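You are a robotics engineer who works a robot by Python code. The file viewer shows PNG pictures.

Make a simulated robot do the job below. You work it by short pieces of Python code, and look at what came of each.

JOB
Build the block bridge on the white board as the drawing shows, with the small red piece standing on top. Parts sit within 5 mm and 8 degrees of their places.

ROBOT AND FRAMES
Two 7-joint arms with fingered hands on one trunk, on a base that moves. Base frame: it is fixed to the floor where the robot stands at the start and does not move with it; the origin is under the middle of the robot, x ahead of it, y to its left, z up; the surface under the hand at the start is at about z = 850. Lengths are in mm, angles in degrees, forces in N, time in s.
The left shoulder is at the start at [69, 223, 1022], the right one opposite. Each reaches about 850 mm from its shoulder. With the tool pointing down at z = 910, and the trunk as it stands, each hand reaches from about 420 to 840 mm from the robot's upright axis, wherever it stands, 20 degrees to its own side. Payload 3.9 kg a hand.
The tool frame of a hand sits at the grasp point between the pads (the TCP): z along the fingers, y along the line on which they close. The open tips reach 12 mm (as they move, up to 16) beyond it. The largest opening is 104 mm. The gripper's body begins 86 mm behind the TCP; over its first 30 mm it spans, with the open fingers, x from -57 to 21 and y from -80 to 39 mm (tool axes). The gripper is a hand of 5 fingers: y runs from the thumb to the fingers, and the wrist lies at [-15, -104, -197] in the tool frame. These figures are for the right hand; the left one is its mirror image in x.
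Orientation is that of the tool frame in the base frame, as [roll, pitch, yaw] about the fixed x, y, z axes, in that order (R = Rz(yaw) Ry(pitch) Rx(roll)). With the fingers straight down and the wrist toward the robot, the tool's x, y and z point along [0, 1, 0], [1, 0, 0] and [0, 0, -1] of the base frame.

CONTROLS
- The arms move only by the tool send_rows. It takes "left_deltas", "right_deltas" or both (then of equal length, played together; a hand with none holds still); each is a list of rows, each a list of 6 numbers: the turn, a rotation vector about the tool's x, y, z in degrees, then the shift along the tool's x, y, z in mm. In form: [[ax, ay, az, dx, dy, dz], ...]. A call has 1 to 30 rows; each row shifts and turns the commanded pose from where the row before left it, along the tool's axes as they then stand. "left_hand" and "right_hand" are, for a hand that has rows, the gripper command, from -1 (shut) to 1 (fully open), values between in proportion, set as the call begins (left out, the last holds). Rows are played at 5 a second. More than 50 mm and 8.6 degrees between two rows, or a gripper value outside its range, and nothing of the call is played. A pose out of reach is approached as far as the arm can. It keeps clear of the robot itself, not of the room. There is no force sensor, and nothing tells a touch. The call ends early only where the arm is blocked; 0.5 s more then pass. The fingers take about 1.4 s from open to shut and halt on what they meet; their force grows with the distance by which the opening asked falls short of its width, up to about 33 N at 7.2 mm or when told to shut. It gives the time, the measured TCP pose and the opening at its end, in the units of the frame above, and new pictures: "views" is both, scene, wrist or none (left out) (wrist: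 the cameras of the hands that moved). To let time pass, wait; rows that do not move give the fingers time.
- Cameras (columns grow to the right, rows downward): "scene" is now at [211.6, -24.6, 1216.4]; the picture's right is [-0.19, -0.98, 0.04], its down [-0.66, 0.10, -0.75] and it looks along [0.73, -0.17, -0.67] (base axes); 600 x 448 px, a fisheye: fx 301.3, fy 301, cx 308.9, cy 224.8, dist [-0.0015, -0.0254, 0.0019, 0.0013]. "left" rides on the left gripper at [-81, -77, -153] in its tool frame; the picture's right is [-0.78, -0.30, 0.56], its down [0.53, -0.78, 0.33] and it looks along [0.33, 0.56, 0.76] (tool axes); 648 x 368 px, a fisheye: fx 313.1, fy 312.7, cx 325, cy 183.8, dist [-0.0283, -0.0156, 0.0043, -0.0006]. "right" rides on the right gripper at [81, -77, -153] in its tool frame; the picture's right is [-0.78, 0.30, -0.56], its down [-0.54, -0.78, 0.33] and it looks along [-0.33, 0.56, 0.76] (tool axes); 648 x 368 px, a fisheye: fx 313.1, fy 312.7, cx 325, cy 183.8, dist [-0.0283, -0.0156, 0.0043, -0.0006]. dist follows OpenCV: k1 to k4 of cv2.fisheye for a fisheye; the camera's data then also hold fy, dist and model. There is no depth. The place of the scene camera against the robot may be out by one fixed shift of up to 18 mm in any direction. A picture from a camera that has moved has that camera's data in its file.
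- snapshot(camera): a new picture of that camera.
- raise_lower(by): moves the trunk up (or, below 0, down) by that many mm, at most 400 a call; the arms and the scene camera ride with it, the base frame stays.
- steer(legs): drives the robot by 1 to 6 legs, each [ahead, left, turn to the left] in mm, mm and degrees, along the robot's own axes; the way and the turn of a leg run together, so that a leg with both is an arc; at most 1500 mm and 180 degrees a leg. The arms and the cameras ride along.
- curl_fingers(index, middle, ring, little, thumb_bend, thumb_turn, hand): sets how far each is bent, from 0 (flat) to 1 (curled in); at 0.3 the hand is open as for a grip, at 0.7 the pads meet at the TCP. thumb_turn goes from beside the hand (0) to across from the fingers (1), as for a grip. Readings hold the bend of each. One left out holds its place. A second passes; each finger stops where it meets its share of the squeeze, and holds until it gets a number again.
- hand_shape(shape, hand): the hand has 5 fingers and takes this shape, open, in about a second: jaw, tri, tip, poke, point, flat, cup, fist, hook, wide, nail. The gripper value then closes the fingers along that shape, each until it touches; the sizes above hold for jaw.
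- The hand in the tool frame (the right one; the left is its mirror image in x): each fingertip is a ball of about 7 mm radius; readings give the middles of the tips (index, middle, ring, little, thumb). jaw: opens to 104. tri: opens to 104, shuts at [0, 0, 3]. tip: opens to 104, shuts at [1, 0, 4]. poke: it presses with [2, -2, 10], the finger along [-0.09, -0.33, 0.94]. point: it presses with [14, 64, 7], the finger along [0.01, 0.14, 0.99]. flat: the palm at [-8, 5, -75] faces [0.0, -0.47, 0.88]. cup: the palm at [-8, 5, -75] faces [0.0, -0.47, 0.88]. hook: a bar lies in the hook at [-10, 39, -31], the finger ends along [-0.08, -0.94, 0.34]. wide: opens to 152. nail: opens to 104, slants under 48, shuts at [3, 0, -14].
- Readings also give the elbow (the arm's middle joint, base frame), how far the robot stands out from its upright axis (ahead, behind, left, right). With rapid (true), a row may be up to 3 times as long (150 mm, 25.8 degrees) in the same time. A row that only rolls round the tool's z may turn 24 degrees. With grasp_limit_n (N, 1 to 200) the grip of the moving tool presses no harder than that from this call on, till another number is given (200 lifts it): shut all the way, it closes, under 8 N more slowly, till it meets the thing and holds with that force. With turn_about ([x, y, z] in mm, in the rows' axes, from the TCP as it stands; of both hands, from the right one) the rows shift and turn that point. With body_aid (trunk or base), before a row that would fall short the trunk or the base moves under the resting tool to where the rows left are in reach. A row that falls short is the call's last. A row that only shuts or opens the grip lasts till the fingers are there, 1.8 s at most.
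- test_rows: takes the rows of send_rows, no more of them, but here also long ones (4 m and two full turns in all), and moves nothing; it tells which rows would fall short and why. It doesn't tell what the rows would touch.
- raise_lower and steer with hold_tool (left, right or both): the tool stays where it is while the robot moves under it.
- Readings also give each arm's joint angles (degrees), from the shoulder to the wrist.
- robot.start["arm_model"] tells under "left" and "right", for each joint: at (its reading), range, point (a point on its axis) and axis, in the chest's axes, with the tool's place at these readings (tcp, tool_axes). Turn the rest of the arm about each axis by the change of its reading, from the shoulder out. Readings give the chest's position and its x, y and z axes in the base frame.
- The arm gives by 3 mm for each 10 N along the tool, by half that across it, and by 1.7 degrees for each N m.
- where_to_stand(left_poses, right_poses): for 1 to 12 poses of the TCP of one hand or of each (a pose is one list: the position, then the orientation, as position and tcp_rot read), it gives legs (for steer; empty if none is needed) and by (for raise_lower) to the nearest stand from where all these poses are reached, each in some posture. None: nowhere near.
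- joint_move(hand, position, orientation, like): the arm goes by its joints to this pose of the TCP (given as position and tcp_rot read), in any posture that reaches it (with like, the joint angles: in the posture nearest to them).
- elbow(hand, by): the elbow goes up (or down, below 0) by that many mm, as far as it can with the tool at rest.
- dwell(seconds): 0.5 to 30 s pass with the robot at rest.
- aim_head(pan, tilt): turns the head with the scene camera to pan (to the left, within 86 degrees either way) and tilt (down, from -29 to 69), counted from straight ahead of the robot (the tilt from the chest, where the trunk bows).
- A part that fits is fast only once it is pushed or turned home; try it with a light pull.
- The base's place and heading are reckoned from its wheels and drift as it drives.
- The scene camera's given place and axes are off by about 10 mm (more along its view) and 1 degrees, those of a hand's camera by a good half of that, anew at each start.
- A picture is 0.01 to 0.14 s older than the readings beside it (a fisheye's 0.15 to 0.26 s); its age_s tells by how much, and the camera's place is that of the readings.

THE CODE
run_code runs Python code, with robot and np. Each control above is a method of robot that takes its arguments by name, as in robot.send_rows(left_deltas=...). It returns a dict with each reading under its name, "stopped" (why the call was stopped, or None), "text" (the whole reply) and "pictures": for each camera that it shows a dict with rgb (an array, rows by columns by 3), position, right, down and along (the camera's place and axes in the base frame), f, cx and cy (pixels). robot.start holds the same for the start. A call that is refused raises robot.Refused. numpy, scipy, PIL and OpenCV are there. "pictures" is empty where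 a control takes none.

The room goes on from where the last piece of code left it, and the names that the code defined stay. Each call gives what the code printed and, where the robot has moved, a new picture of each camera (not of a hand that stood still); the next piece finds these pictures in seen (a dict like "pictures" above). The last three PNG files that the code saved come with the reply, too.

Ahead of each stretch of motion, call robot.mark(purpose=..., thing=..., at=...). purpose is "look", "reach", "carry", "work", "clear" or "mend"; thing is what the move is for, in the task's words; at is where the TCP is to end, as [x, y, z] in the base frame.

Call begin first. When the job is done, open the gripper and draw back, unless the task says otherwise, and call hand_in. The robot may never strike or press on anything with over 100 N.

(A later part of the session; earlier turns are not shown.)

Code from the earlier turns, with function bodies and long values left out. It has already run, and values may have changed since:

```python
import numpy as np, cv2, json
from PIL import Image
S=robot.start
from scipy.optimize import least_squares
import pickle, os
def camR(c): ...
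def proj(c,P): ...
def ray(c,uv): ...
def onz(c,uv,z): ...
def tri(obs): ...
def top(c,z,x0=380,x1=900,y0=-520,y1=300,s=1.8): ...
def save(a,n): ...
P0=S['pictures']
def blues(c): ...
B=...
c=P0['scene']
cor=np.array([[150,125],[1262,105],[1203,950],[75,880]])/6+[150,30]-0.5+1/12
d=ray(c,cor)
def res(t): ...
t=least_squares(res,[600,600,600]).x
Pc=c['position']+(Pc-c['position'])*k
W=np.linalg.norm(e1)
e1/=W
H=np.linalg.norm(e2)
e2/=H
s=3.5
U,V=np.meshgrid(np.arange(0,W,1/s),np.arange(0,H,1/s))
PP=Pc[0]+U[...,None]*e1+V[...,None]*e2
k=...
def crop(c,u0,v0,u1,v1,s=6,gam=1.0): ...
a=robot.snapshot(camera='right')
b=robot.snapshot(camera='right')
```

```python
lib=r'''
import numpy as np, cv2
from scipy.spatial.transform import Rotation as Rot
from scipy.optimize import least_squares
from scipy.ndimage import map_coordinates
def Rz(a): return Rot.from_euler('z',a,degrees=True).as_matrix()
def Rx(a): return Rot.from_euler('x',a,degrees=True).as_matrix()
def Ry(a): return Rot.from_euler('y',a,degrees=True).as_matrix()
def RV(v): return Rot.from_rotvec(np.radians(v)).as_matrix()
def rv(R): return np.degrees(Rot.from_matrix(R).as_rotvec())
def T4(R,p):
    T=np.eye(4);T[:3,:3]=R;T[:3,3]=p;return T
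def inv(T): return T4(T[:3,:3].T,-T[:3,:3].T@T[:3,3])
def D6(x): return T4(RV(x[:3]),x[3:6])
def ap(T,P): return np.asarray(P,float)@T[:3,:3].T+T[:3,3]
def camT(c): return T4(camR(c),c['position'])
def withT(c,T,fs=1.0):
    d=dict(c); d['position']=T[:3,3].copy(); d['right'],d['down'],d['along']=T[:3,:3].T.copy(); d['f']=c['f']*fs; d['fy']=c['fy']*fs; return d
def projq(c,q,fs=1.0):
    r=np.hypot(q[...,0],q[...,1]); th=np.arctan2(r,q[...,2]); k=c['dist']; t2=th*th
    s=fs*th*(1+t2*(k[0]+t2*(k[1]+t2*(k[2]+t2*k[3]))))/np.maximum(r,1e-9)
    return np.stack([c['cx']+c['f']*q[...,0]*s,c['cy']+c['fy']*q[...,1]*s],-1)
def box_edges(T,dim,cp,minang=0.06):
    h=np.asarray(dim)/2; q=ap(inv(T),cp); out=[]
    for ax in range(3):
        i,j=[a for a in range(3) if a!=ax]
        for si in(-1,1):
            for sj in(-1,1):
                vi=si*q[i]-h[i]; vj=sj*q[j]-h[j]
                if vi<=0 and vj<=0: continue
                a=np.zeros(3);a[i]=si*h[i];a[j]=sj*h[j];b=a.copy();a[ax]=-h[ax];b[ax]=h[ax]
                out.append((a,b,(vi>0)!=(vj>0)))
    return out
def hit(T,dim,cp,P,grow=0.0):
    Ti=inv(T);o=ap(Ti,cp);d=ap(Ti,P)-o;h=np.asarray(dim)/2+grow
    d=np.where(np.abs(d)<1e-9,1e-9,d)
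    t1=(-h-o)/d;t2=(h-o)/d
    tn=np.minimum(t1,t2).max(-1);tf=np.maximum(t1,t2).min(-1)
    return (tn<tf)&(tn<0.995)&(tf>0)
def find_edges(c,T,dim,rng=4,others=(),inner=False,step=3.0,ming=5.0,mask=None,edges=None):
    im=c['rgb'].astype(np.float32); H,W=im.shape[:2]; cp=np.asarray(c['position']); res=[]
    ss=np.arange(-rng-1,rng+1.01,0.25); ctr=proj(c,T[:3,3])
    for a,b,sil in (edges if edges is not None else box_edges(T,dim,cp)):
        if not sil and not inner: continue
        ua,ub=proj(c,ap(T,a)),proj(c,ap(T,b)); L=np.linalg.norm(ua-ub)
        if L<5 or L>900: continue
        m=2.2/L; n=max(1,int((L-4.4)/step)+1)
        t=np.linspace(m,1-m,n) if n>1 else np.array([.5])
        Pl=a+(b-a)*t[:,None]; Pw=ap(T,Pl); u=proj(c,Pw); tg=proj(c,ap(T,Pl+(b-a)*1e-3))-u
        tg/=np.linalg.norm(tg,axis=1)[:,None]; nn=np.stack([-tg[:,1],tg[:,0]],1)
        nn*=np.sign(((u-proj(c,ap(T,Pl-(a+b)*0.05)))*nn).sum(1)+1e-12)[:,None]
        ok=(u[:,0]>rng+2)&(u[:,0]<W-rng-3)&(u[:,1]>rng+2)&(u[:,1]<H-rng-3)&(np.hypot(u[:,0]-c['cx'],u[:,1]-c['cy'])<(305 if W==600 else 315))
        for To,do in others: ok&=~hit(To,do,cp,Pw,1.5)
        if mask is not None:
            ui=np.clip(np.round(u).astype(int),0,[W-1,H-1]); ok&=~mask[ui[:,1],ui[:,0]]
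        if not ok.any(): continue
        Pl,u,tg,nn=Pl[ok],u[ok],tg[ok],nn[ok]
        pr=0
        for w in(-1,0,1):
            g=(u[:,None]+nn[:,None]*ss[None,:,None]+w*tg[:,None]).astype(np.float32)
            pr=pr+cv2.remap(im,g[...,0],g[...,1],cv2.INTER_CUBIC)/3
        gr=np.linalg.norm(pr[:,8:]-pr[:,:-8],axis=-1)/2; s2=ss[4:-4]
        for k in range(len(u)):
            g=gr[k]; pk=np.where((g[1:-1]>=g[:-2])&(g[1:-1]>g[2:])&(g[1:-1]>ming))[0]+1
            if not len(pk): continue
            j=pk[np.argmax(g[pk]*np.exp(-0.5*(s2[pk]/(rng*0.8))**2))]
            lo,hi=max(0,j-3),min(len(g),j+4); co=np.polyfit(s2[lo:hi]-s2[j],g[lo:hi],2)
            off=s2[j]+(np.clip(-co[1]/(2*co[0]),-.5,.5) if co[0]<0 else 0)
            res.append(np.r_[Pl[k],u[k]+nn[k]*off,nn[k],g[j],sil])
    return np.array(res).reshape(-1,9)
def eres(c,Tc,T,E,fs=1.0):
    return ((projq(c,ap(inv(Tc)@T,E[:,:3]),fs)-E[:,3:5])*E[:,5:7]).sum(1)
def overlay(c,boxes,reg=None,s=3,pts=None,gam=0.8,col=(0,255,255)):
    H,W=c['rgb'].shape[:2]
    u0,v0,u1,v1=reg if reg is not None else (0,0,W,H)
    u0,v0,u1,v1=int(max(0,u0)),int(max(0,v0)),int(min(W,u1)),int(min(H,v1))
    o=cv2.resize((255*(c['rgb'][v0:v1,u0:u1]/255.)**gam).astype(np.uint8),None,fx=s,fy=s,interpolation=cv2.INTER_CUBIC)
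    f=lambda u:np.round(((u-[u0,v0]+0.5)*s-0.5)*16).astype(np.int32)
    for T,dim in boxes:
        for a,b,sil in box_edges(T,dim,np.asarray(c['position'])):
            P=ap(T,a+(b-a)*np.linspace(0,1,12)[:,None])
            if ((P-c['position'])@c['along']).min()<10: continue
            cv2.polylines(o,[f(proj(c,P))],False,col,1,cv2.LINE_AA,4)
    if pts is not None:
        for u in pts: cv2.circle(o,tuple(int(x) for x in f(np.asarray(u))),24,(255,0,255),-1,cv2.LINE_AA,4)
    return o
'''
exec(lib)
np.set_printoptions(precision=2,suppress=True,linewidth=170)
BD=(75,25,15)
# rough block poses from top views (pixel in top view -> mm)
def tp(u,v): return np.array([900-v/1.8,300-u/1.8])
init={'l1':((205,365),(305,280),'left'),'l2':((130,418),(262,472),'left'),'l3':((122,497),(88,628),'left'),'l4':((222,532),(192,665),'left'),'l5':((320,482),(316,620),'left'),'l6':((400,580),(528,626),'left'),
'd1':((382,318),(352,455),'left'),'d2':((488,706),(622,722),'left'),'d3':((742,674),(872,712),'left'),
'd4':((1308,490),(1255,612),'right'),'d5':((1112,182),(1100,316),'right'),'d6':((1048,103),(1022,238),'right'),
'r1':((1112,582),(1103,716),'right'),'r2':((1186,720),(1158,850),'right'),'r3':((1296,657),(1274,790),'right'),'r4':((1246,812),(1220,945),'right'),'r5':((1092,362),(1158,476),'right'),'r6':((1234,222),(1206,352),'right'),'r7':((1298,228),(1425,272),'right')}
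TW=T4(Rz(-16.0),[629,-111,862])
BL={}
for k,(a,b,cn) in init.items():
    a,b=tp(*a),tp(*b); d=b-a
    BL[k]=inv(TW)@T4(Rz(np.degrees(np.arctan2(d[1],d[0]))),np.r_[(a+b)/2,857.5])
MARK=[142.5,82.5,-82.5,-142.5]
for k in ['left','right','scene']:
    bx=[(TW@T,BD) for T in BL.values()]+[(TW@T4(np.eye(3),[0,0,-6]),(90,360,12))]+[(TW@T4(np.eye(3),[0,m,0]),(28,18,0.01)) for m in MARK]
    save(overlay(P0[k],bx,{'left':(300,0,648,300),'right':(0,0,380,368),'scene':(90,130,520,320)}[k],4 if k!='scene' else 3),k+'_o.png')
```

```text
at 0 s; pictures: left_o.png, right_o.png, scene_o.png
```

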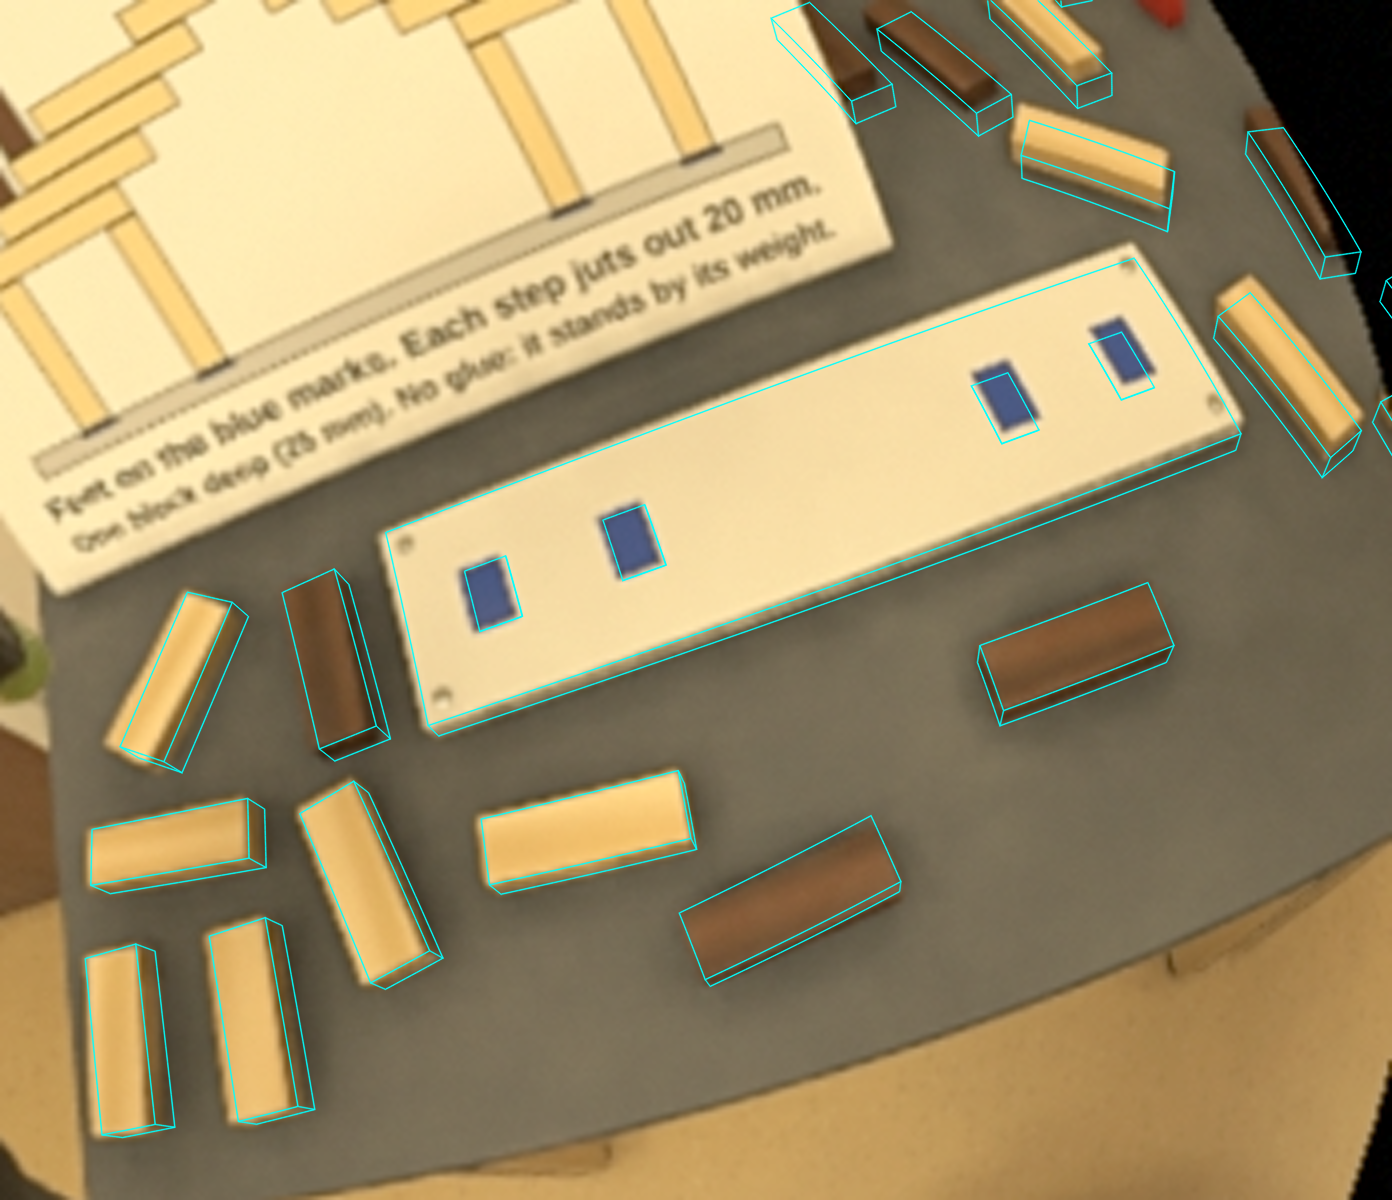

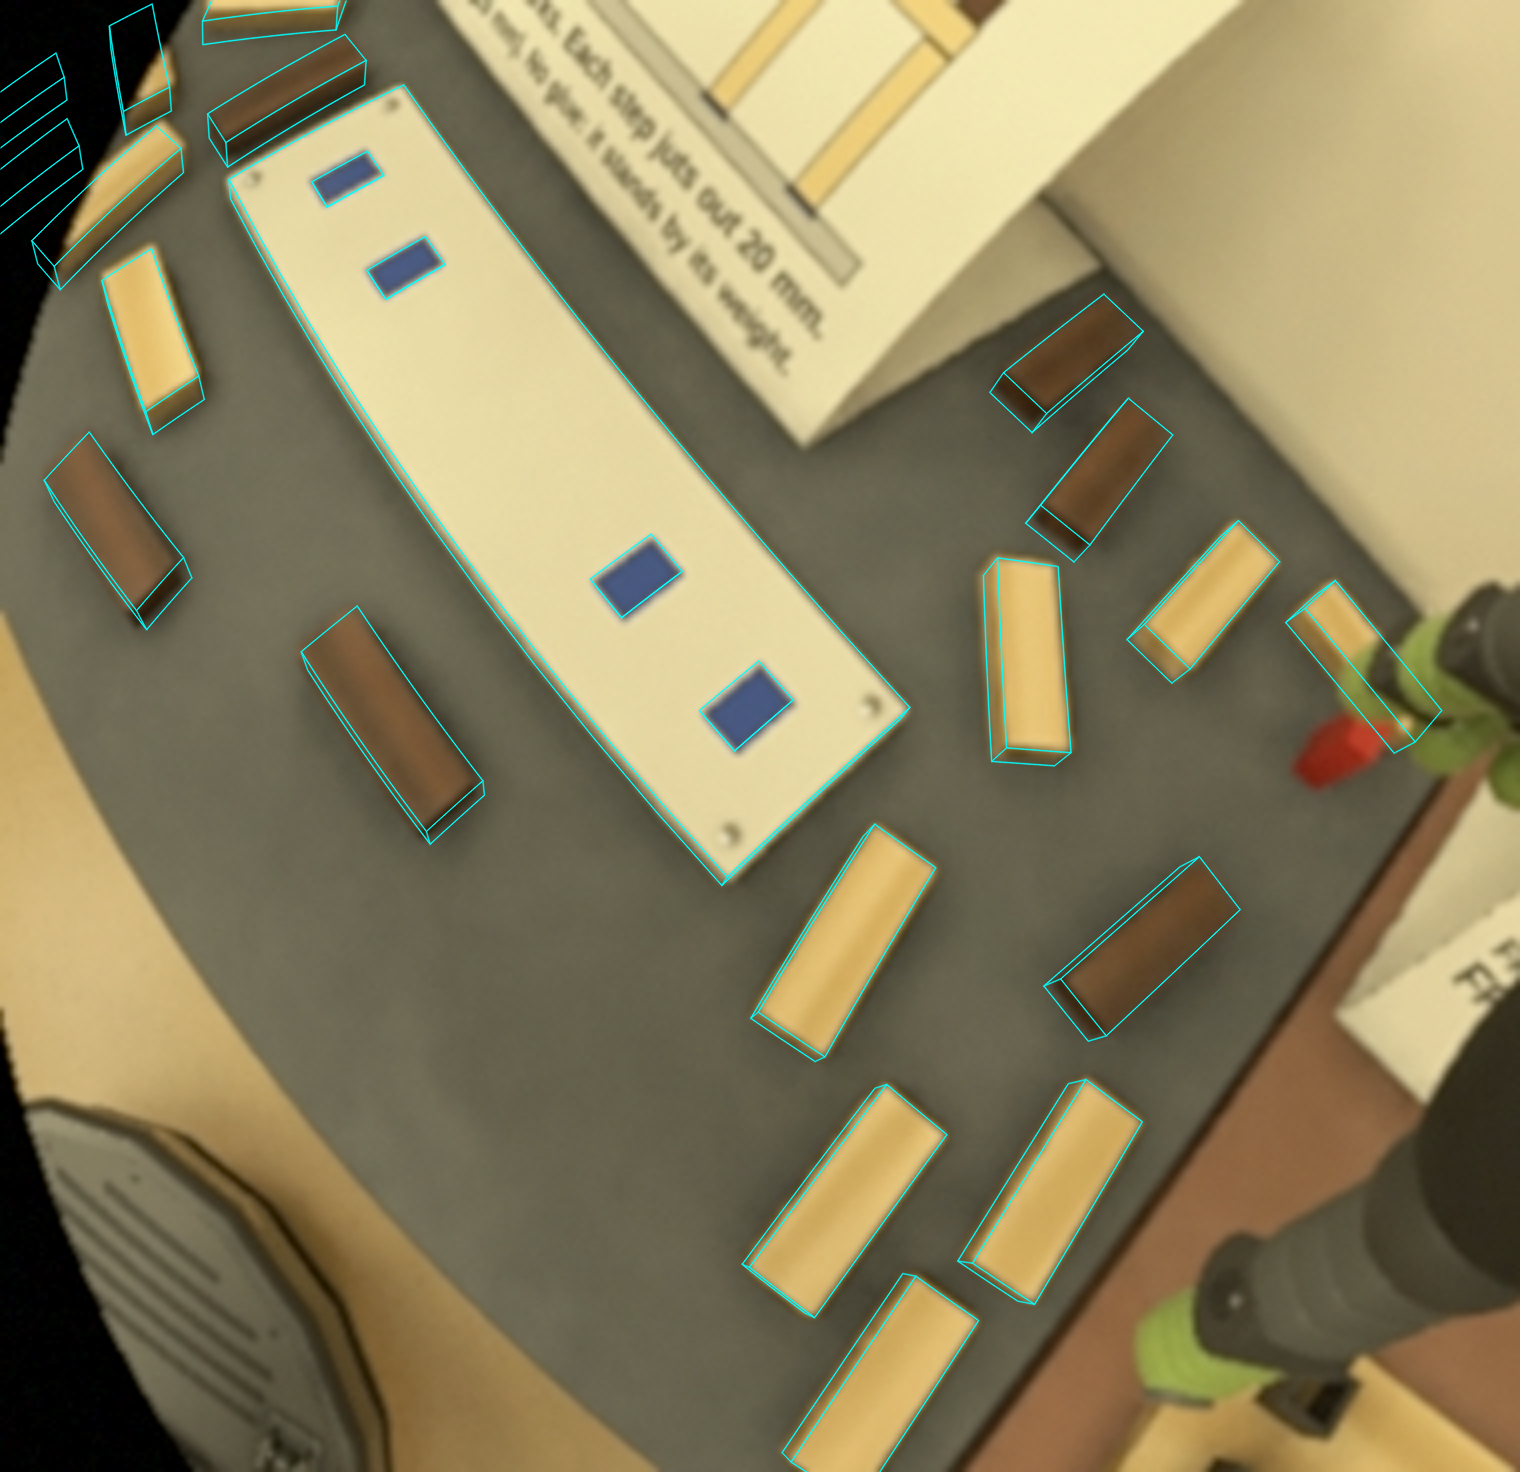

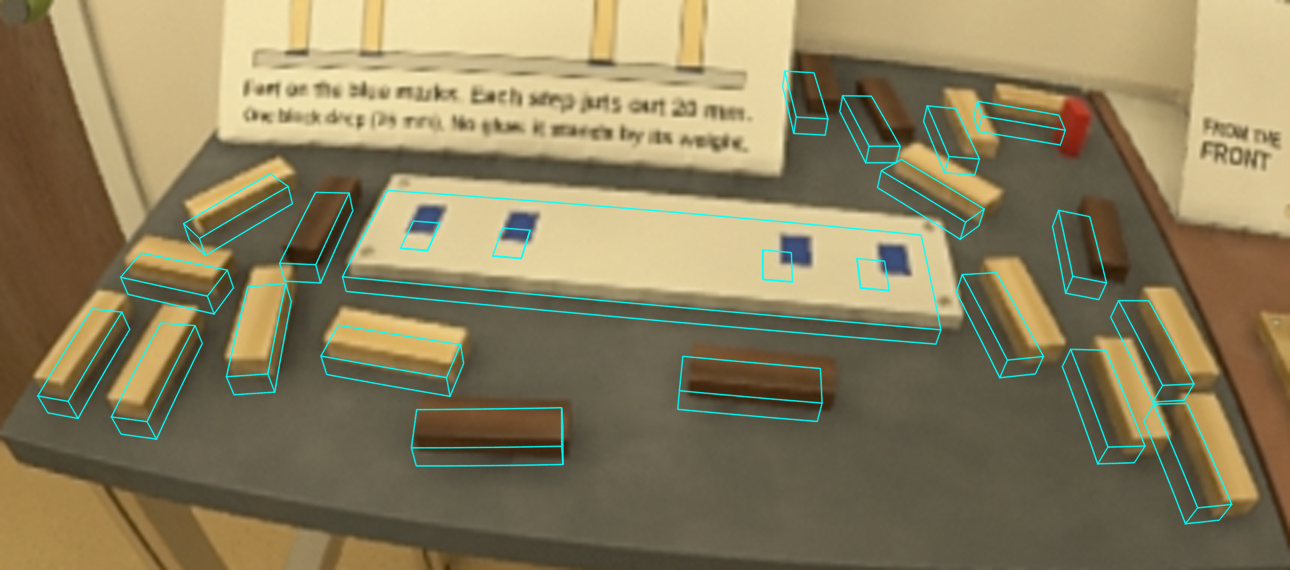

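```python
lib2=r'''
from scipy.sparse import lil_matrix
BOARD=(T4(np.eye(3),[0,0,-6]),(90,360,12))
MD=(28,18,0.001)
def rect_edges(d):
    x,y=d[0]/2,d[1]/2;p=[np.array(v,float) for v in[(x,y,0),(-x,y,0),(-x,-y,0),(x,-y,0)]]
    return [(p[i],p[(i+1)%4],True) for i in range(4)]
def dimof(k): return RD if k=='red' else BD
def handmask(c):
    im=c['rgb'].astype(float); g=(im[...,1]>im[...,0]*1.0)&(im[...,1]>im[...,2]*1.6)&(im[...,1]>50)
    return cv2.dilate(g.astype(np.uint8),np.ones((9,9),np.uint8))>0
def gather(c,Tc,blocks,rng,fs=1.0,skip=(),mask=None,extra=()):
    # Tc: camera pose in table frame
    cc=withT(c,Tc,fs); out={}; m=handmask(c) if mask is None else mask
    allb={k:(T,dimof(k)) for k,T in blocks.items()}; ex=list(extra)+[PANEL]
    for k,(T,d) in allb.items():
        if k in skip: continue
        if ap(inv(Tc),T[:3,3])[2]<30: continue
        E=find_edges(cc,T,d,rng,[v for j,v in allb.items() if j!=k]+[BOARD]+ex,mask=m,ming=4)
        if len(E)>3: out[k]=E
    oth=list(allb.values())+ex
    for i,y in enumerate(MARK):
        if 'm%d'%i in skip: continue
        E=find_edges(cc,T4(np.eye(3),[0,y,0]),MD,rng,oth,edges=rect_edges(MD),mask=m,step=2,ming=15)
        if len(E)>3: out['m%d'%i]=E
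    cp=Tc[:3,3]
    ed=[e for e,keep in zip(rect_edges((90,360)),[cp[1]<180,cp[0]>-45,cp[1]>-180,cp[0]<45]) if keep]
    E=find_edges(cc,np.eye(4),(90,360,0),rng,oth,edges=ed,mask=m,step=5,ming=15)
    if len(E)>3: out['board']=E
    return out
def objT(k,blocks):
    if k=='board': return np.eye(4)
    if k[0]=='m': return T4(np.eye(3),[0,MARK[int(k[1])],0])
    return blocks[k]
def cls(k): return 0 if k=='board' else 1 if k[0]=='m' else 2 if (k[0]=='d' or k=='red') else 3
def planar(T,x): return T4(Rz(x[2])@T[:3,:3],T[:3,3]+[x[0],x[1],0])
'''
exec(lib2)
RD=(15,15,40)
# panel of the drawing in table frame (approx)
PANEL=(T4(Ry(30),[86+150*0.5+1,132,-12+150*0.866]),(3,422,302))
def pnp_pts(c,Tc0,Pw,uv):
    f=lambda x:np.r_[(projq(c,ap(inv(Tc0@D6(x)),Pw))-uv).ravel()*3,x[:3]/1,x[3:]/12]
    return Tc0@D6(least_squares(f,np.zeros(6)).x)
Pm=np.array([[0,y,0] for y in MARK],float)
TC={}
for k in P0:
    Pw,uv=Pm,np.array(B[k])
    if k=='scene':
        Pw=np.r_[Pw,[[45,180,0],[45,-180,0],[-45,-180,0],[-45,180,0]]]; uv=np.r_[uv,np.array([[424,174],[974,217],[992,312],[380,261]])/3+[80,130]-1/3]
    TC[k]=pnp_pts(P0[k],inv(TW)@camT(P0[k]),Pw,uv)
rp=tri([(withT(P0['scene'],TC['scene']),np.array([945,440])/8+[330,110]-.44),(withT(P0['right'],TC['right']),np.array([1030,975])/6+[170,20]-.42)]);print(rp)
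BL['red']=T4(Rz(0),[rp[0][0],rp[0][1],8])
BIAS={k:np.zeros(4) for k in P0}
for it,rng in enumerate([4,3,3,2,2]):
    G={k:gather(P0[k],TC[k],BL,rng) for k in P0}; cams=list(P0); bk=list(BL)
    def f(x,ret=False):
        tc={k:TC[k]@D6(x[10*i:10*i+6]) for i,k in enumerate(cams)}; bi={k:x[10*i+6:10*i+10] for i,k in enumerate(cams)}
        bl={k:planar(BL[k],x[30+3*i:33+3*i]) for i,k in enumerate(bk)}
        if ret: return tc,bl,bi
        return np.concatenate([eres(P0[k],tc[k],objT(o,bl),E)+bi[k][cls(o)] for k in cams for o,E in G[k].items()]+[x*0.01]+[bi[k] for k in cams])
    r=least_squares(f,np.zeros(30+3*len(bk)),loss='cauchy',f_scale=0.6 if it<2 else 0.35,max_nfev=25)
    TC,BL,BIAS=f(r.x,True); print(it,np.median(np.abs(r.fun)))
print(BIAS)
def show(T): return np.r_[T[:3,3],Rot.from_matrix(T[:3,:3]).as_euler('xyz',degrees=True)].round(1)
for k in TC: print(k,'TW:',show(camT(P0[k])@inv(TC[k])))
for k in BL: print(k,show(BL[k]))
for k in ['left','right','scene']:
    bx=[(T,dimof(j)) for j,T in BL.items()]+[BOARD,PANEL]+[(T4(np.eye(3),[0,m,0]),MD) for m in MARK]
    save(overlay(withT(P0[k],TC[k]),bx,{'left':(300,0,648,300),'right':(0,0,380,368),'scene':(90,130,520,320)}[k],4 if k!='scene' else 3),k+'_o.png')
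```

```text
(array([ 169.69, -302.17,   27.82]), [array([0.4, 0.3]), array([-0.1, -0.7])])
0 0.1417976009187105
1 0.12066411024060725
2 0.1026317814038841
3 0.09675544512190515
4 0.09727068773726291
{'scene': array([-0.32,  0.03, -0.23, -0.21]), 'right': array([-0.24, -0.02, -0.14, -0.14]), 'left': array([-0.37,  0.08, -0.26, -0.2 ])}
scene TW: [ 620.1 -117.   881.2   -0.4   -0.2  -16.5]
right TW: [ 627.9 -112.2  863.2    0.8    0.8  -15.7]
left TW: [ 627.  -109.5  871.8   -0.6   -0.2  -15.3]
l1 [ 17.4 284.9  -4.5   0.    0.  -39.8]
l2 [-56.8 295.1  -4.5   0.    0.  -96.4]
l3 [-132.2  327.2   -4.5    0.     0.   176. ]
l4 [-135.9  268.    -4.5    0.     0.  -179.6]
l5 [ -95.   215.4   -4.5    0.     0.  -168.1]
l6 [-102.   130.2   -4.5    0.     0.   -95.2]
d1 [ -1.4 212.8  -4.5   0.    0.  179.3]
d2 [-150.    65.3   -4.5    0.     0.   -84.4]
d3 [-100.9  -64.    -4.5    0.     0.   -91.3]
d4 [  51.3 -299.7   -4.5    0.     0.   171.2]
d5 [ 189.  -157.9   -4.5    0.     0.  -169.2]
d6 [ 219.5 -107.1   -4.5    0.     0.  -176.2]
r1 [ -29.3 -219.9   -4.5    0.     0.  -168.9]
r2 [ -93.1 -274.5   -4.5    0.     0.  -177. ]
r3 [ -41.9 -326.2   -4.5    0.     0.  -174.6]
r4 [-133.9 -321.    -4.5    0.     0.  -176.4]
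r5 [  97.3 -192.9   -4.5    0.     0.  -133.1]
r6 [ 184.5 -226.    -4.5    0.     0.  -176.1]
r7 [ 226.9 -295.6   -4.5    0.     0.   -93.1]
red [ 170.6 -307.6    8.     0.     0.    16.5]
at 0 s; pictures: left_o.png, right_o.png, scene_o.png
```

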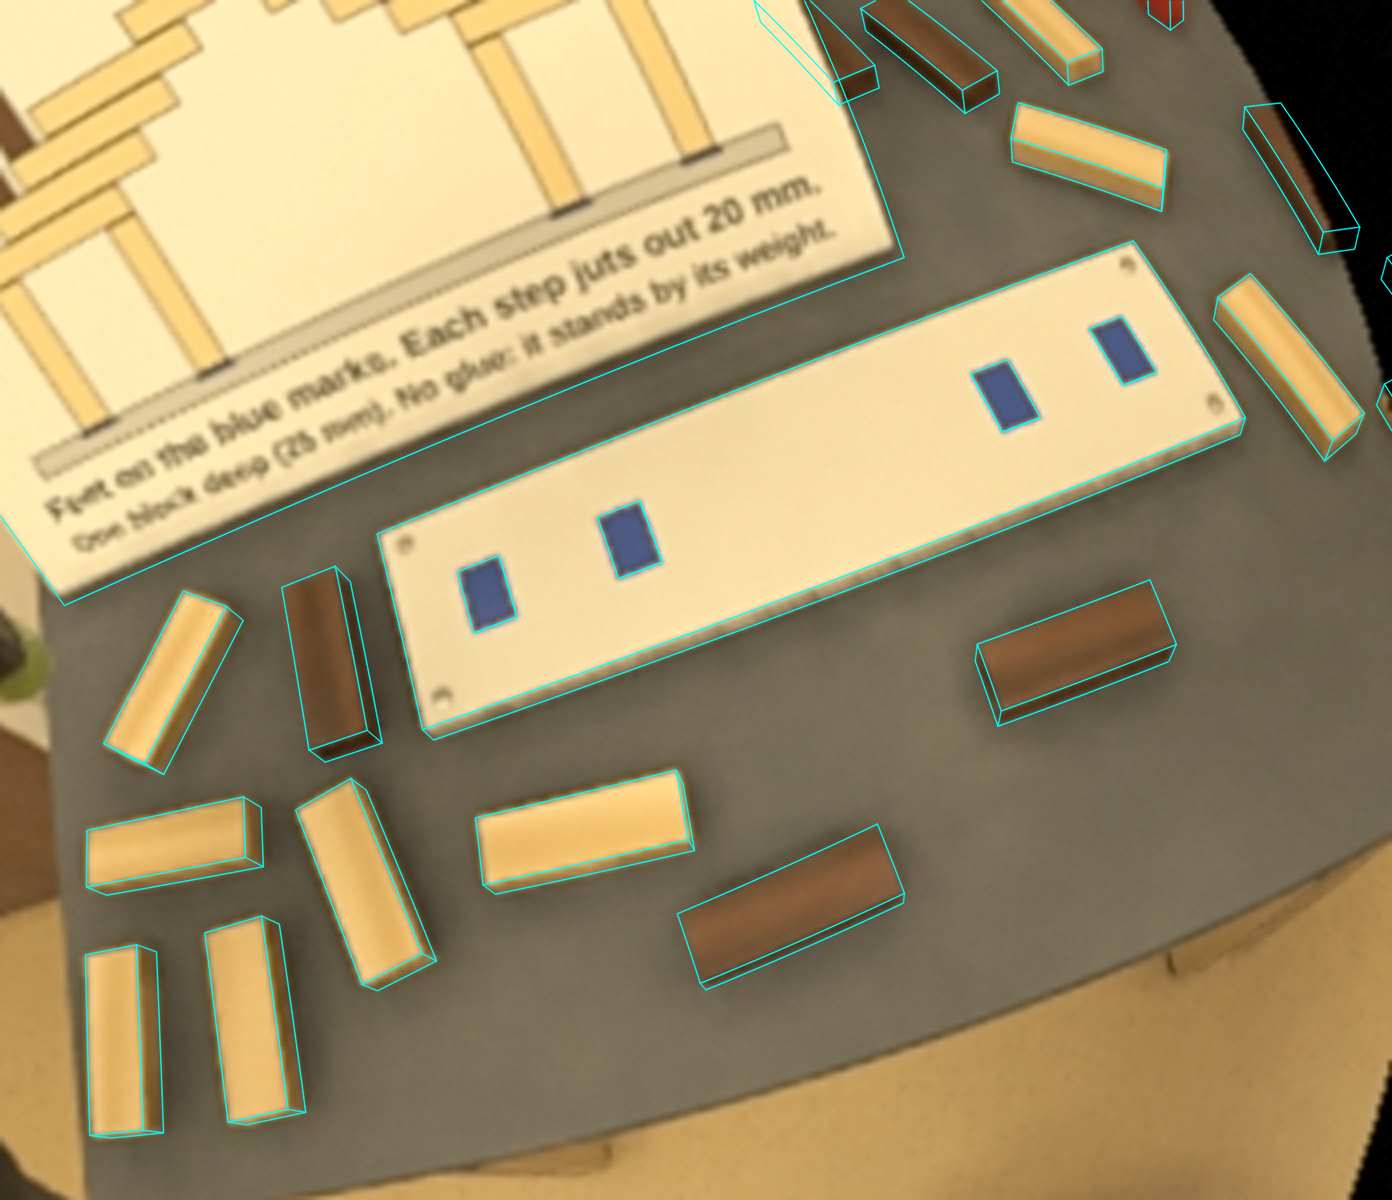

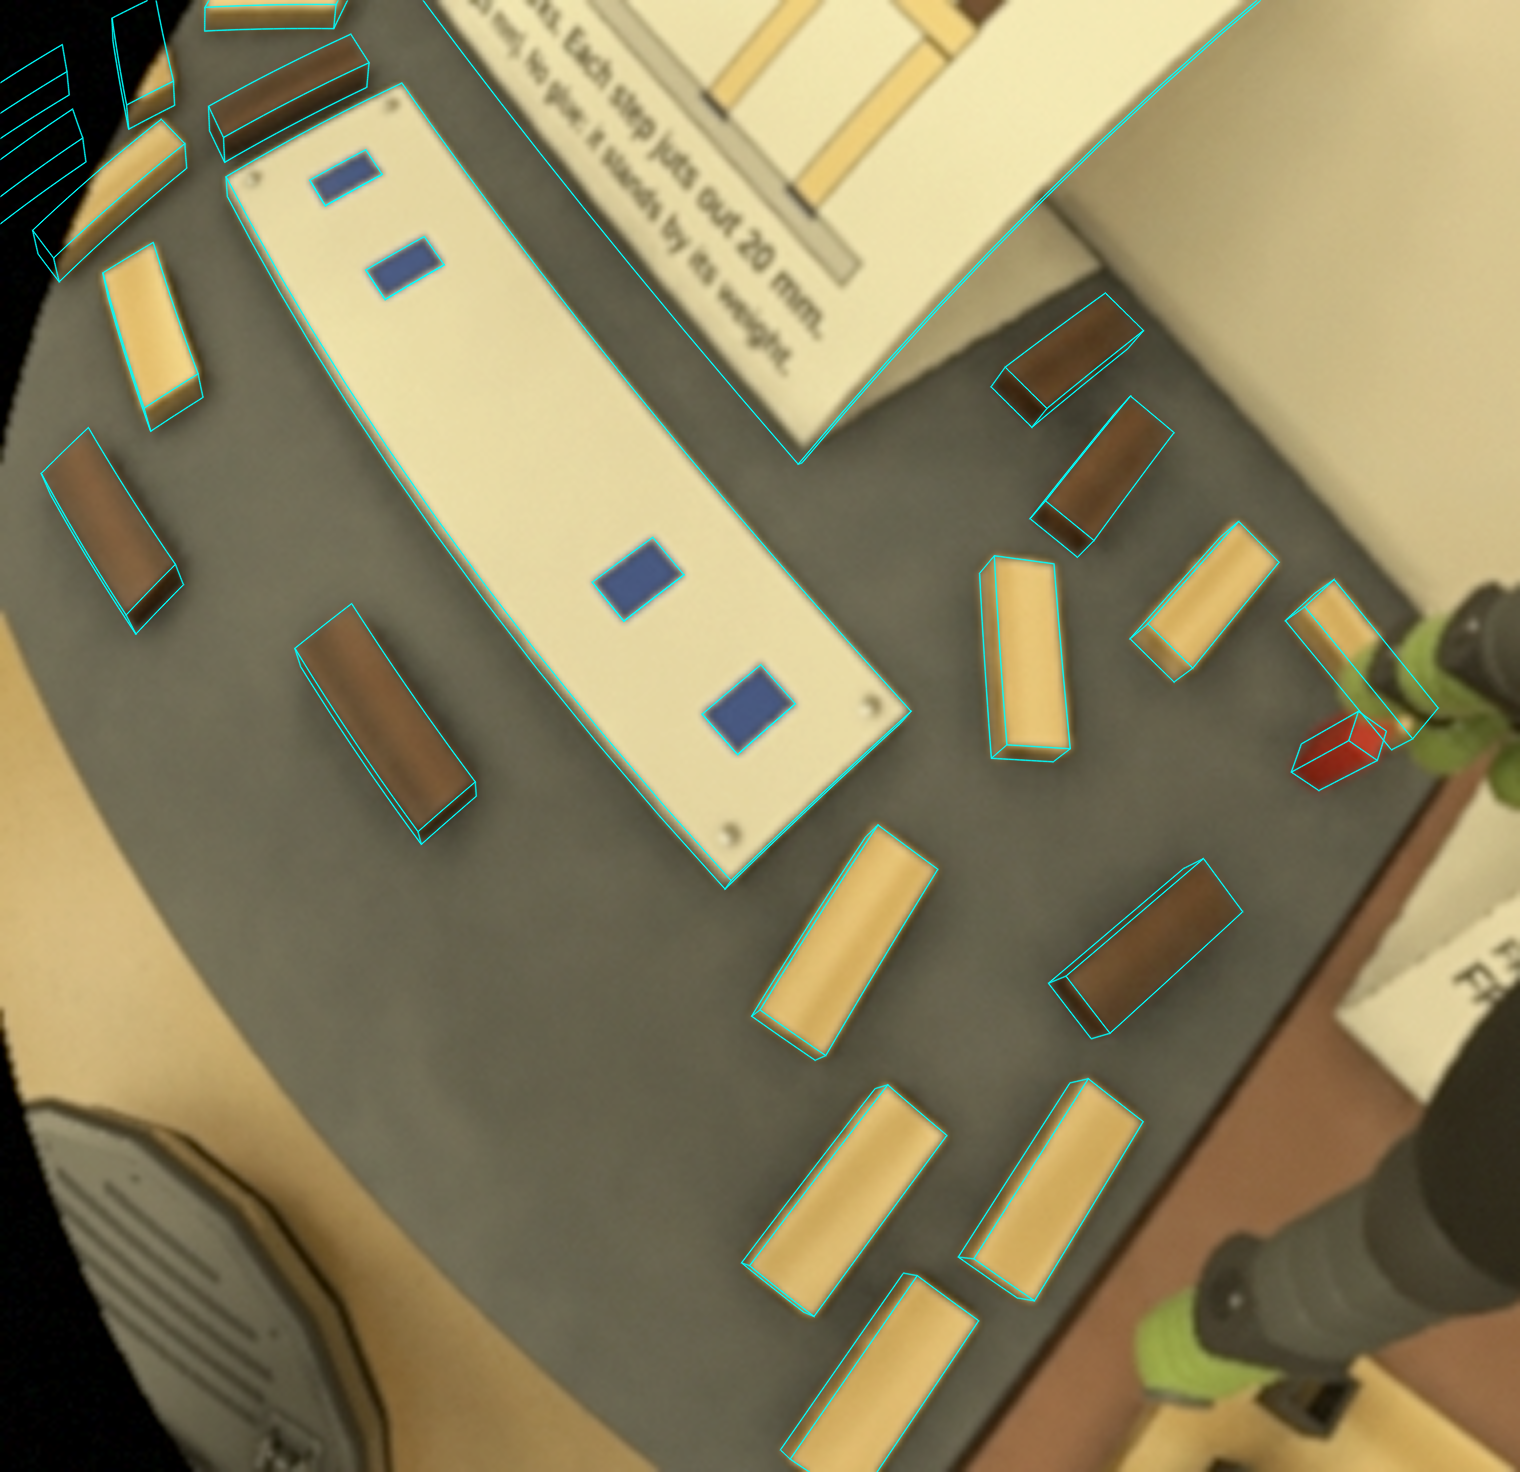

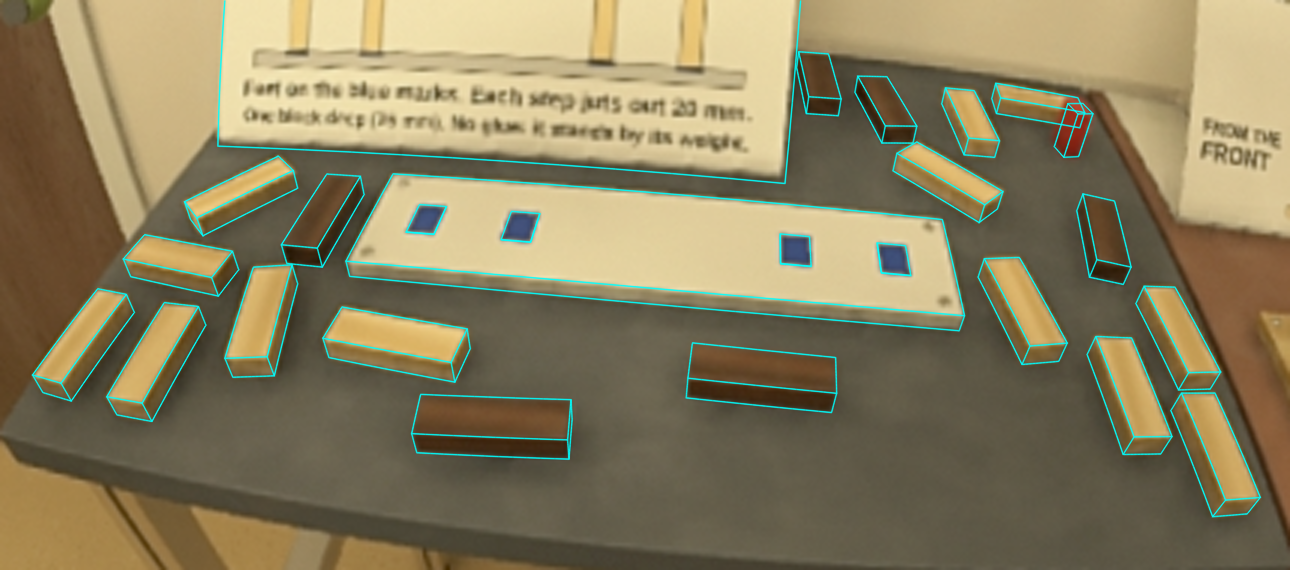

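```python
CS={k:withT(P0[k],TC[k]) for k in P0}
R6=lambda u,v:np.array([u,v])/6+[170,20]-.42
S8=lambda u,v:np.array([u,v])/8+[330,110]-.44
print('foot back corner',onz(CS['right'],R6(637,283),-12),'front',onz(CS['right'],R6(187,552),-12))
print('table back edge',onz(CS['right'],np.array([R6(660,303),R6(900,570),R6(1100,790)]),-12),onz(CS['scene'],np.array([S8(400,318),S8(900,385)]),-12))
print('table right edge',onz(CS['scene'],np.array([S8(980,410),S8(1290,1000)]),-12))
print('table front',onz(CS['scene'],np.array([[33,432],[1322,566]])/3+[80,130]-.33,-12))
print('nb sign corner',onz(CS['scene'],S8(1220,750),-12), onz(CS['scene'],S8(1010,405),-12))
# panel corners, assuming l=-76 / plane
d=ray(CS['scene'],cor); p=CS['scene']['position']; print(p)
t=least_squares(lambda t:(lambda P:np.r_[P[0]-P[1]+P[2]-P[3],0.01*np.dot(P[1]-P[0],P[3]-P[0]),P[2:,2].mean()+10])(p+d*t[:,None]),[600]*4).x
print(p+d*t[:,None])
print('nb sign top', tri([(CS['scene'],np.array([493,88.])),(CS['right'],np.array([494,137.]))]))
save(crop(P0['scene'],400,0,600,330,4,0.8),'a.png')
AM=S['arm_model']
armlib=r'''
def chestT(r): return T4(camR({'right':r['chest axes'][0],'down':r['chest axes'][1],'along':r['chest axes'][2]}),r['chest position'])
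ARM={}
for h in('left','right'):
    m=AM[h]; ax=np.array(m['axis']);ax/=np.linalg.norm(ax,axis=1)[:,None]
    K=[np.array([[0,-a[2],a[1]],[a[2],0,-a[0]],[-a[1],a[0],0]]) for a in ax]
    ARM[h]=dict(q0=np.array(m['at']),rng=np.array(m['range']),pt=np.array(m['point']),ax=ax,K=K,K2=[k@k for k in K],T0=T4(camR(dict(zip(['right','down','along'],m['tool_axes']))),m['tcp']))
def fk(h,q):
    A=ARM[h];R=np.eye(3);t=np.zeros(3);ps=np.zeros((7,3));xs=np.zeros((7,3));dq=np.radians(q-A['q0'])
    for i in range(7):
        ps[i]=R@A['pt'][i]+t;xs[i]=R@A['ax'][i]
        Ri=np.eye(3)+np.sin(dq[i])*A['K'][i]+(1-np.cos(dq[i]))*A['K2'][i]
        R=R@Ri;t=ps[i]-R@A['pt'][i]
    return T4(R,t)@A['T0'],ps,xs
def ik(h,Tg,q,n=60,center=0.3):
    A=ARM[h];lo,hi=A['rng'].T;q=np.array(q,float);mid=(lo+hi)/2;hw=(hi-lo)/2
    for it in range(n):
        T,ps,xs=fk(h,q)
        e=np.r_[(Tg[:3,3]-T[:3,3])/200,cv2.Rodrigues(Tg[:3,:3]@T[:3,:3].T)[0].ravel()]
        J=np.r_[np.cross(xs,T[:3,3]-ps).T/200,xs.T]
        z=(q-mid)/hw; w=1/(1+30*np.abs(z)**12)
        Jw=J*w; Ji=Jw.T@np.linalg.inv(Jw@J.T+1e-3*np.eye(6))
        g=-center*z**7 if it<n-6 else 0*z
        dq=Ji@e+(np.eye(7)-Ji@J)@g
        dq*=min(1,0.3/max(np.abs(dq).max(),1e-9))
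        q=np.clip(q+np.degrees(dq),lo,hi)
    T,ps,xs=fk(h,q)
    err=np.linalg.norm(Tg[:3,3]-T[:3,3])+3*np.linalg.norm(rv(Tg[:3,:3]@T[:3,:3].T))
    return q,err,np.minimum(q-lo,hi-q).min(),ps
'''
exec(armlib)
def poseT(r,h): return T4(Rot.from_euler('xyz',r[h+'_tcp_rot'],degrees=True).as_matrix(),r[h+'_position'])
for h in('left','right'): print(show(chestT(S)@fk(h,np.array(S[h+'_joint angles']))[0]),show(poseT(S,h)))
```

```text
foot back corner [283.61 -77.24 -12.  ] front [ 92.06 -75.21 -12.  ]
table back edge [[ 285.13  -87.12  -12.  ]
 [ 283.95 -203.32  -12.  ]
 [ 286.27 -298.88  -12.  ]] [[ 286.29 -157.65  -12.  ]
 [ 286.61 -333.19  -12.  ]]
table right edge [[ 277.36 -360.73  -12.  ]
 [ -10.75 -363.14  -12.  ]]
table front [[-202.44  353.57  -12.  ]
 [-205.82 -356.71  -12.  ]]
nb sign corner [  93.4  -381.54  -12.  ] [ 284.89 -374.85  -12.  ]
[-416.8   -29.42  336.4 ]
[[245.57 346.65 250.6 ]
 [244.46 -76.17 252.21]
 [ 90.33 -76.5   -9.13]
 [ 91.34 346.08 -10.87]]
nb sign top (array([ 334.19, -435.11,  212.52]), [array([-3.9, -4.6]), array([-0.9,  8.9])])
[ 485.5   99.  1131.9  179.9    0.    90. ] [ 487.6   97.6 1130.  -179.8    0.    89.9]
[ 496.  -348.1 1099.2  180.     0.    90. ] [ 498.1 -348.3 1097.1 -179.9   -0.1   89.9]
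at 0 s; pictures: a.png
```

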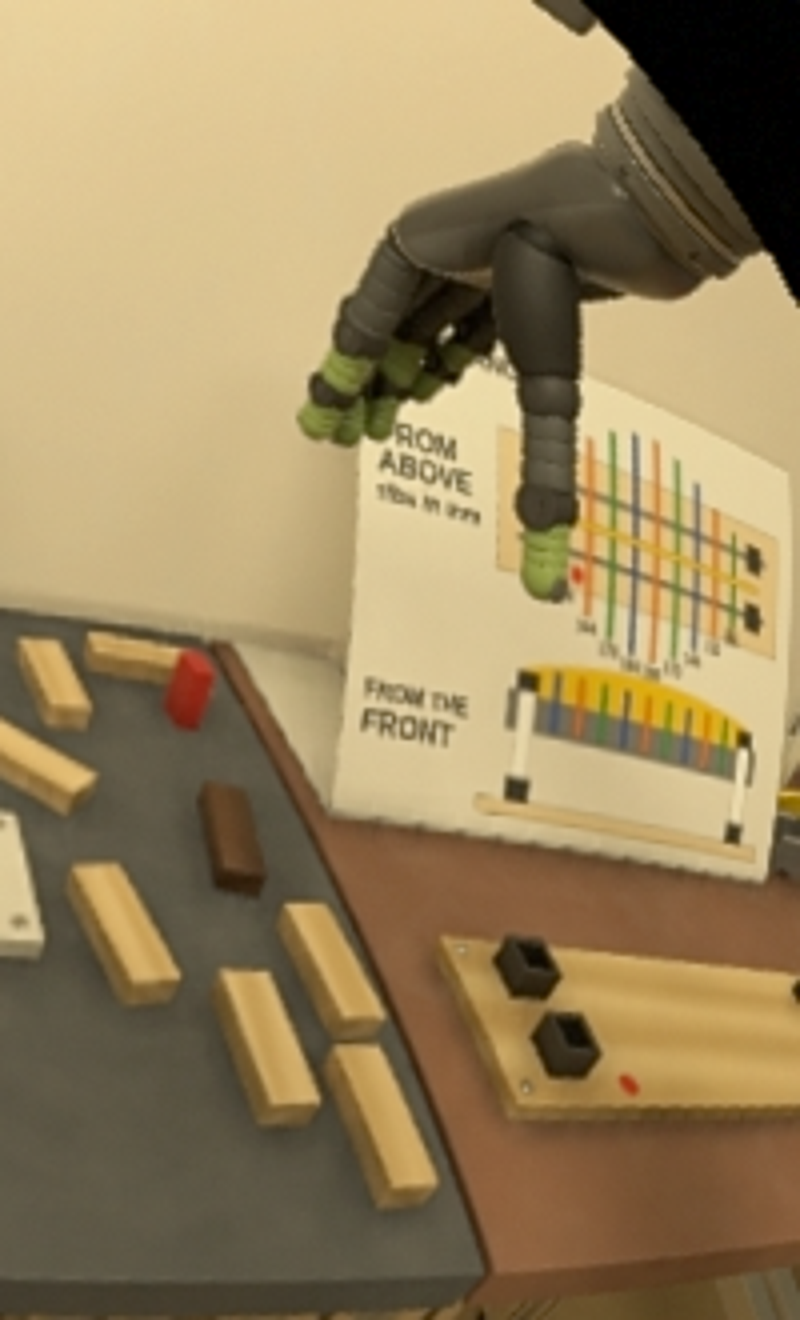

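```python
TW=T4(Rz(-15.6),[627,-111,866])
SG={'right':1,'left':-1}
def graspT(h,Tb,sgn,al,off=0.0,dz=0.0):
    # tool pose for a flat block: index side of the hand toward sgn*block x; al: lean toward the index side
    e=Tb[:3,0]*sgn; up=Tb[:3,2]; a=np.radians(al)
    xi=e*np.cos(a)-up*np.sin(a); z=-up*np.cos(a)-e*np.sin(a); x=xi*SG[h]
    return T4(np.c_[x,np.cross(z,x),z],Tb[:3,3]+e*off+up*dz)
def flatT(l,z): return T4(Rz(90),[0,l,z+7.5])            # block x along +l
def upT(h,l,z):                                         # block x up, top face outward
    zb=np.array([0,-SG[h],0.]);x=np.array([0,0,1.]); return T4(np.c_[x,np.cross(zb,x),zb],[0,l,z+37.5])
def bestsgn(h,Tb):
    want=np.array([-0.7,SG[h]*0.7,0]); return 1 if Tb[:3,0]@want>0 else -1
poses=[]
for k in BL:
    if k=='red': continue
    h='left' if k[0]=='l' or k in('d1','d2','d3') else 'right'
    al=20 if k[0]=='d' else 0
    poses.append((h,k,graspT(h,BL[k],bestsgn(h,BL[k]),al)))
for h in SG:
    s=-SG[h]
    for n,l,z in[('legI',82.5,0),('legO',142.5,0),('D3',102.5,120),('D1',142.5,90)]: poses.append((h,n,graspT(h,upT(h,s*l,z),1,20,15)))
    for n,l,z in[('L0',112.5,75),('L3',52.5,120)]: poses.append((h,n,graspT(h,flatT(s*l,z),SG[h],0)))
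poses.append(('right','key',graspT('right',flatT(0,135),1,0)))
poses.append(('right','redtop',graspT('right',flatT(0,200),1,0)))
CH0=chestT(S)
def chest_for(a,l,hd,dz): return T4(Rz(hd),[a,l,-866+dz])@CH0
print(show(inv(TW)))
seeds={h:[np.array(S[h+'_joint angles'])] for h in SG}
seeds['left'].append(np.array([60,30,-40,90,60,-60,60.]));seeds['right'].append(np.array([60,30,-40,90,-107,60,-140.]))
import time;t0=time.time()
stands=[(-634,-62,15.6,0),(-600,0,0,0),(-570,0,0,0),(-570,0,0,80),(-540,0,0,0),(-540,0,0,80)]
for h,n,T in poses:
    o=[]
    for st in stands:
        rs=[ik(h,inv(chest_for(*st))@T,q,40) for q in seeds[h]]; b=max(rs,key=lambda r:r[2]-r[1]*3)
        o.append('%4.0f/%3.0f'%(b[1],b[2]))
    print(h[0],n.ljust(6),' '.join(o),b[0].round())
print(time.time()-t0)
```

```text
[-633.8  -61.7 -866.     0.     0.    15.6]
l l1      109/  1   12/  0    0/  7    0/ 12    0/ 12    0/ 17 [ 102.   38. -101.   52.  130.  -98. -116.]
l l2        0/ 41    0/ 32    0/ 26    0/ 26    0/ 20    0/ 20 [ 51.  70. -41. 124.  53. -71.  42.]
l l3        0/ 20    0/ 27    0/ 27    0/ 31    0/ 27    0/ 32 [ 52.  74. -38. 104. 114. -83. -71.]
l l4        0/ 26    0/ 31    0/ 31    0/ 36    0/ 31    0/ 31 [ 48.  68. -33. 113. 106. -80. -55.]
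l l5        0/ 32    0/ 35    0/ 36    0/ 39    0/ 32    0/ 32 [ 54.  58. -38. 112.  94. -77. -37.]
l l6        0/ 38    0/ 21    0/ 15    0/ 15    0/  9    0/  9 [ 94.  49. -92. 135.  44. -84.  84.]
l d1        0/ 33    0/ 39    0/ 39    0/ 45    0/ 40    0/ 43 [ 63.  53. -45. 101.  90. -69. -63.]
l d2        0/ 29    0/ 25    0/ 21    0/ 22    0/ 16    0/ 17 [ 124.    6. -119.  127.   71.  -92.  119.]
l d3        0/ 11    0/ 18    0/ 17    0/ 16    0/ 16    0/ 15 [ 117.   -8. -111.  101.   70.  -92.  103.]
r d4      262/  0  298/  0  279/  0  295/  0  263/  0  280/  0 [  69.   52.  -45.   84.  -90.   69. -172.]
r d5      421/  0  439/  0  427/  0  448/  0  407/  0  427/  0 [  91.   12.  -43.   20.  -90.   74. -172.]
r d6      395/  0  415/  0  400/  0  420/  0  379/  0  398/  0 [  92.    8.  -47.   19.  -90.   65. -172.]
r r1      256/  0  290/  0  266/  0  291/  0  246/  0  273/  0 [  66.   36.  -35.   82.  -90.  100. -172.]
r r2      212/  0  242/  0  226/  0  256/  0  215/  0  244/  0 [  49.   44.  -17.   99.  -90.  103. -172.]
r r3      276/  0  315/  0  292/  0  318/  0  274/  0  301/  0 [  62.   44.  -25.   77.  -90.  105. -172.]
r r4      224/  0  253/  0  246/  0  267/  0  242/  0  257/  0 [  40.   45.   -2.  103.  -90.  112. -172.]
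r r5        0/ 28    0/ 32    0/ 30    0/ 34    0/ 28    0/ 32 [ 109.   28. -108.   85. -119.   83.  -75.]
r r6      394/  0  424/  0  387/  0  421/  0  373/  0  404/  0 [  93.   15.  -40.   11.  -90.   85. -172.]
r r7        4/  0   32/  0    5/  0    5/  0    0/ 14    0/ 16 [ 103.   28. -105.   43.  -93.   46. -156.]
r legI      0/ 37    0/ 43    0/ 36    0/ 40    0/ 29    0/ 33 [  36.   39.  -25.  111. -107.   41. -126.]
r legO      0/ 38    0/ 40    0/ 39    0/ 31    0/ 32    0/ 34 [  35.   49.  -23.  108.  -90.   38. -138.]
r D3        0/ 38    0/ 45    0/ 37    0/ 36    0/ 31    0/ 29 [  47.   34.  -12.  115. -107.   62. -116.]
r D1        0/ 38    0/ 46    0/ 38    0/ 38    0/ 32    0/ 32 [  40.   37.   -7.  112. -101.   60. -126.]
r L0        0/ 33    0/ 37    0/ 36    0/ 38    0/ 35    0/ 31 [ 115.   38.  -98.  113. -117.   78. -101.]
r L3        0/ 31    0/ 35    0/ 34    0/ 37    0/ 33    0/ 36 [ 123.   28.  -98.  107. -109.   79.  -98.]
l legI      0/ 39    0/ 43    0/ 36    0/ 40    0/ 29    0/ 34 [ 37.  41. -28. 110.  74. -39.  54.]
l legO      0/ 42    0/ 46    0/ 39    0/ 43    0/ 32    0/ 36 [ 33.  47. -21. 108.  89. -40.  42.]
l D3        0/ 39    0/ 45    0/ 37    0/ 36    0/ 31    0/ 29 [ 45.  26.  -6. 115.  69. -71.  60.]
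l D1        0/ 42    0/ 46    0/ 39    0/ 39    0/ 32    0/ 32 [ 39.  28.   0. 112.  75. -71.  52.]
l L0        0/ 36    0/ 35    0/ 34    0/ 35    0/ 33    0/ 31 [110.  39. -92. 113.  61. -81.  77.]
l L3        0/ 27    0/ 34    0/ 33    0/ 35    0/ 32    0/ 34 [120.  28. -96. 107.  70. -81.  81.]
r key       0/ 31    0/ 34    0/ 33    0/ 36    0/ 32    0/ 35 [ 125.   18.  -99.  100. -105.   80.  -96.]
r redtop    0/ 28    0/ 31    0/ 30    0/ 34    0/ 29    0/ 33 [ 132.   18.  -97.   95.  -97.   82. -101.]
6.98478889465332
at 0 s; pictures: none, as the robot has not moved
```

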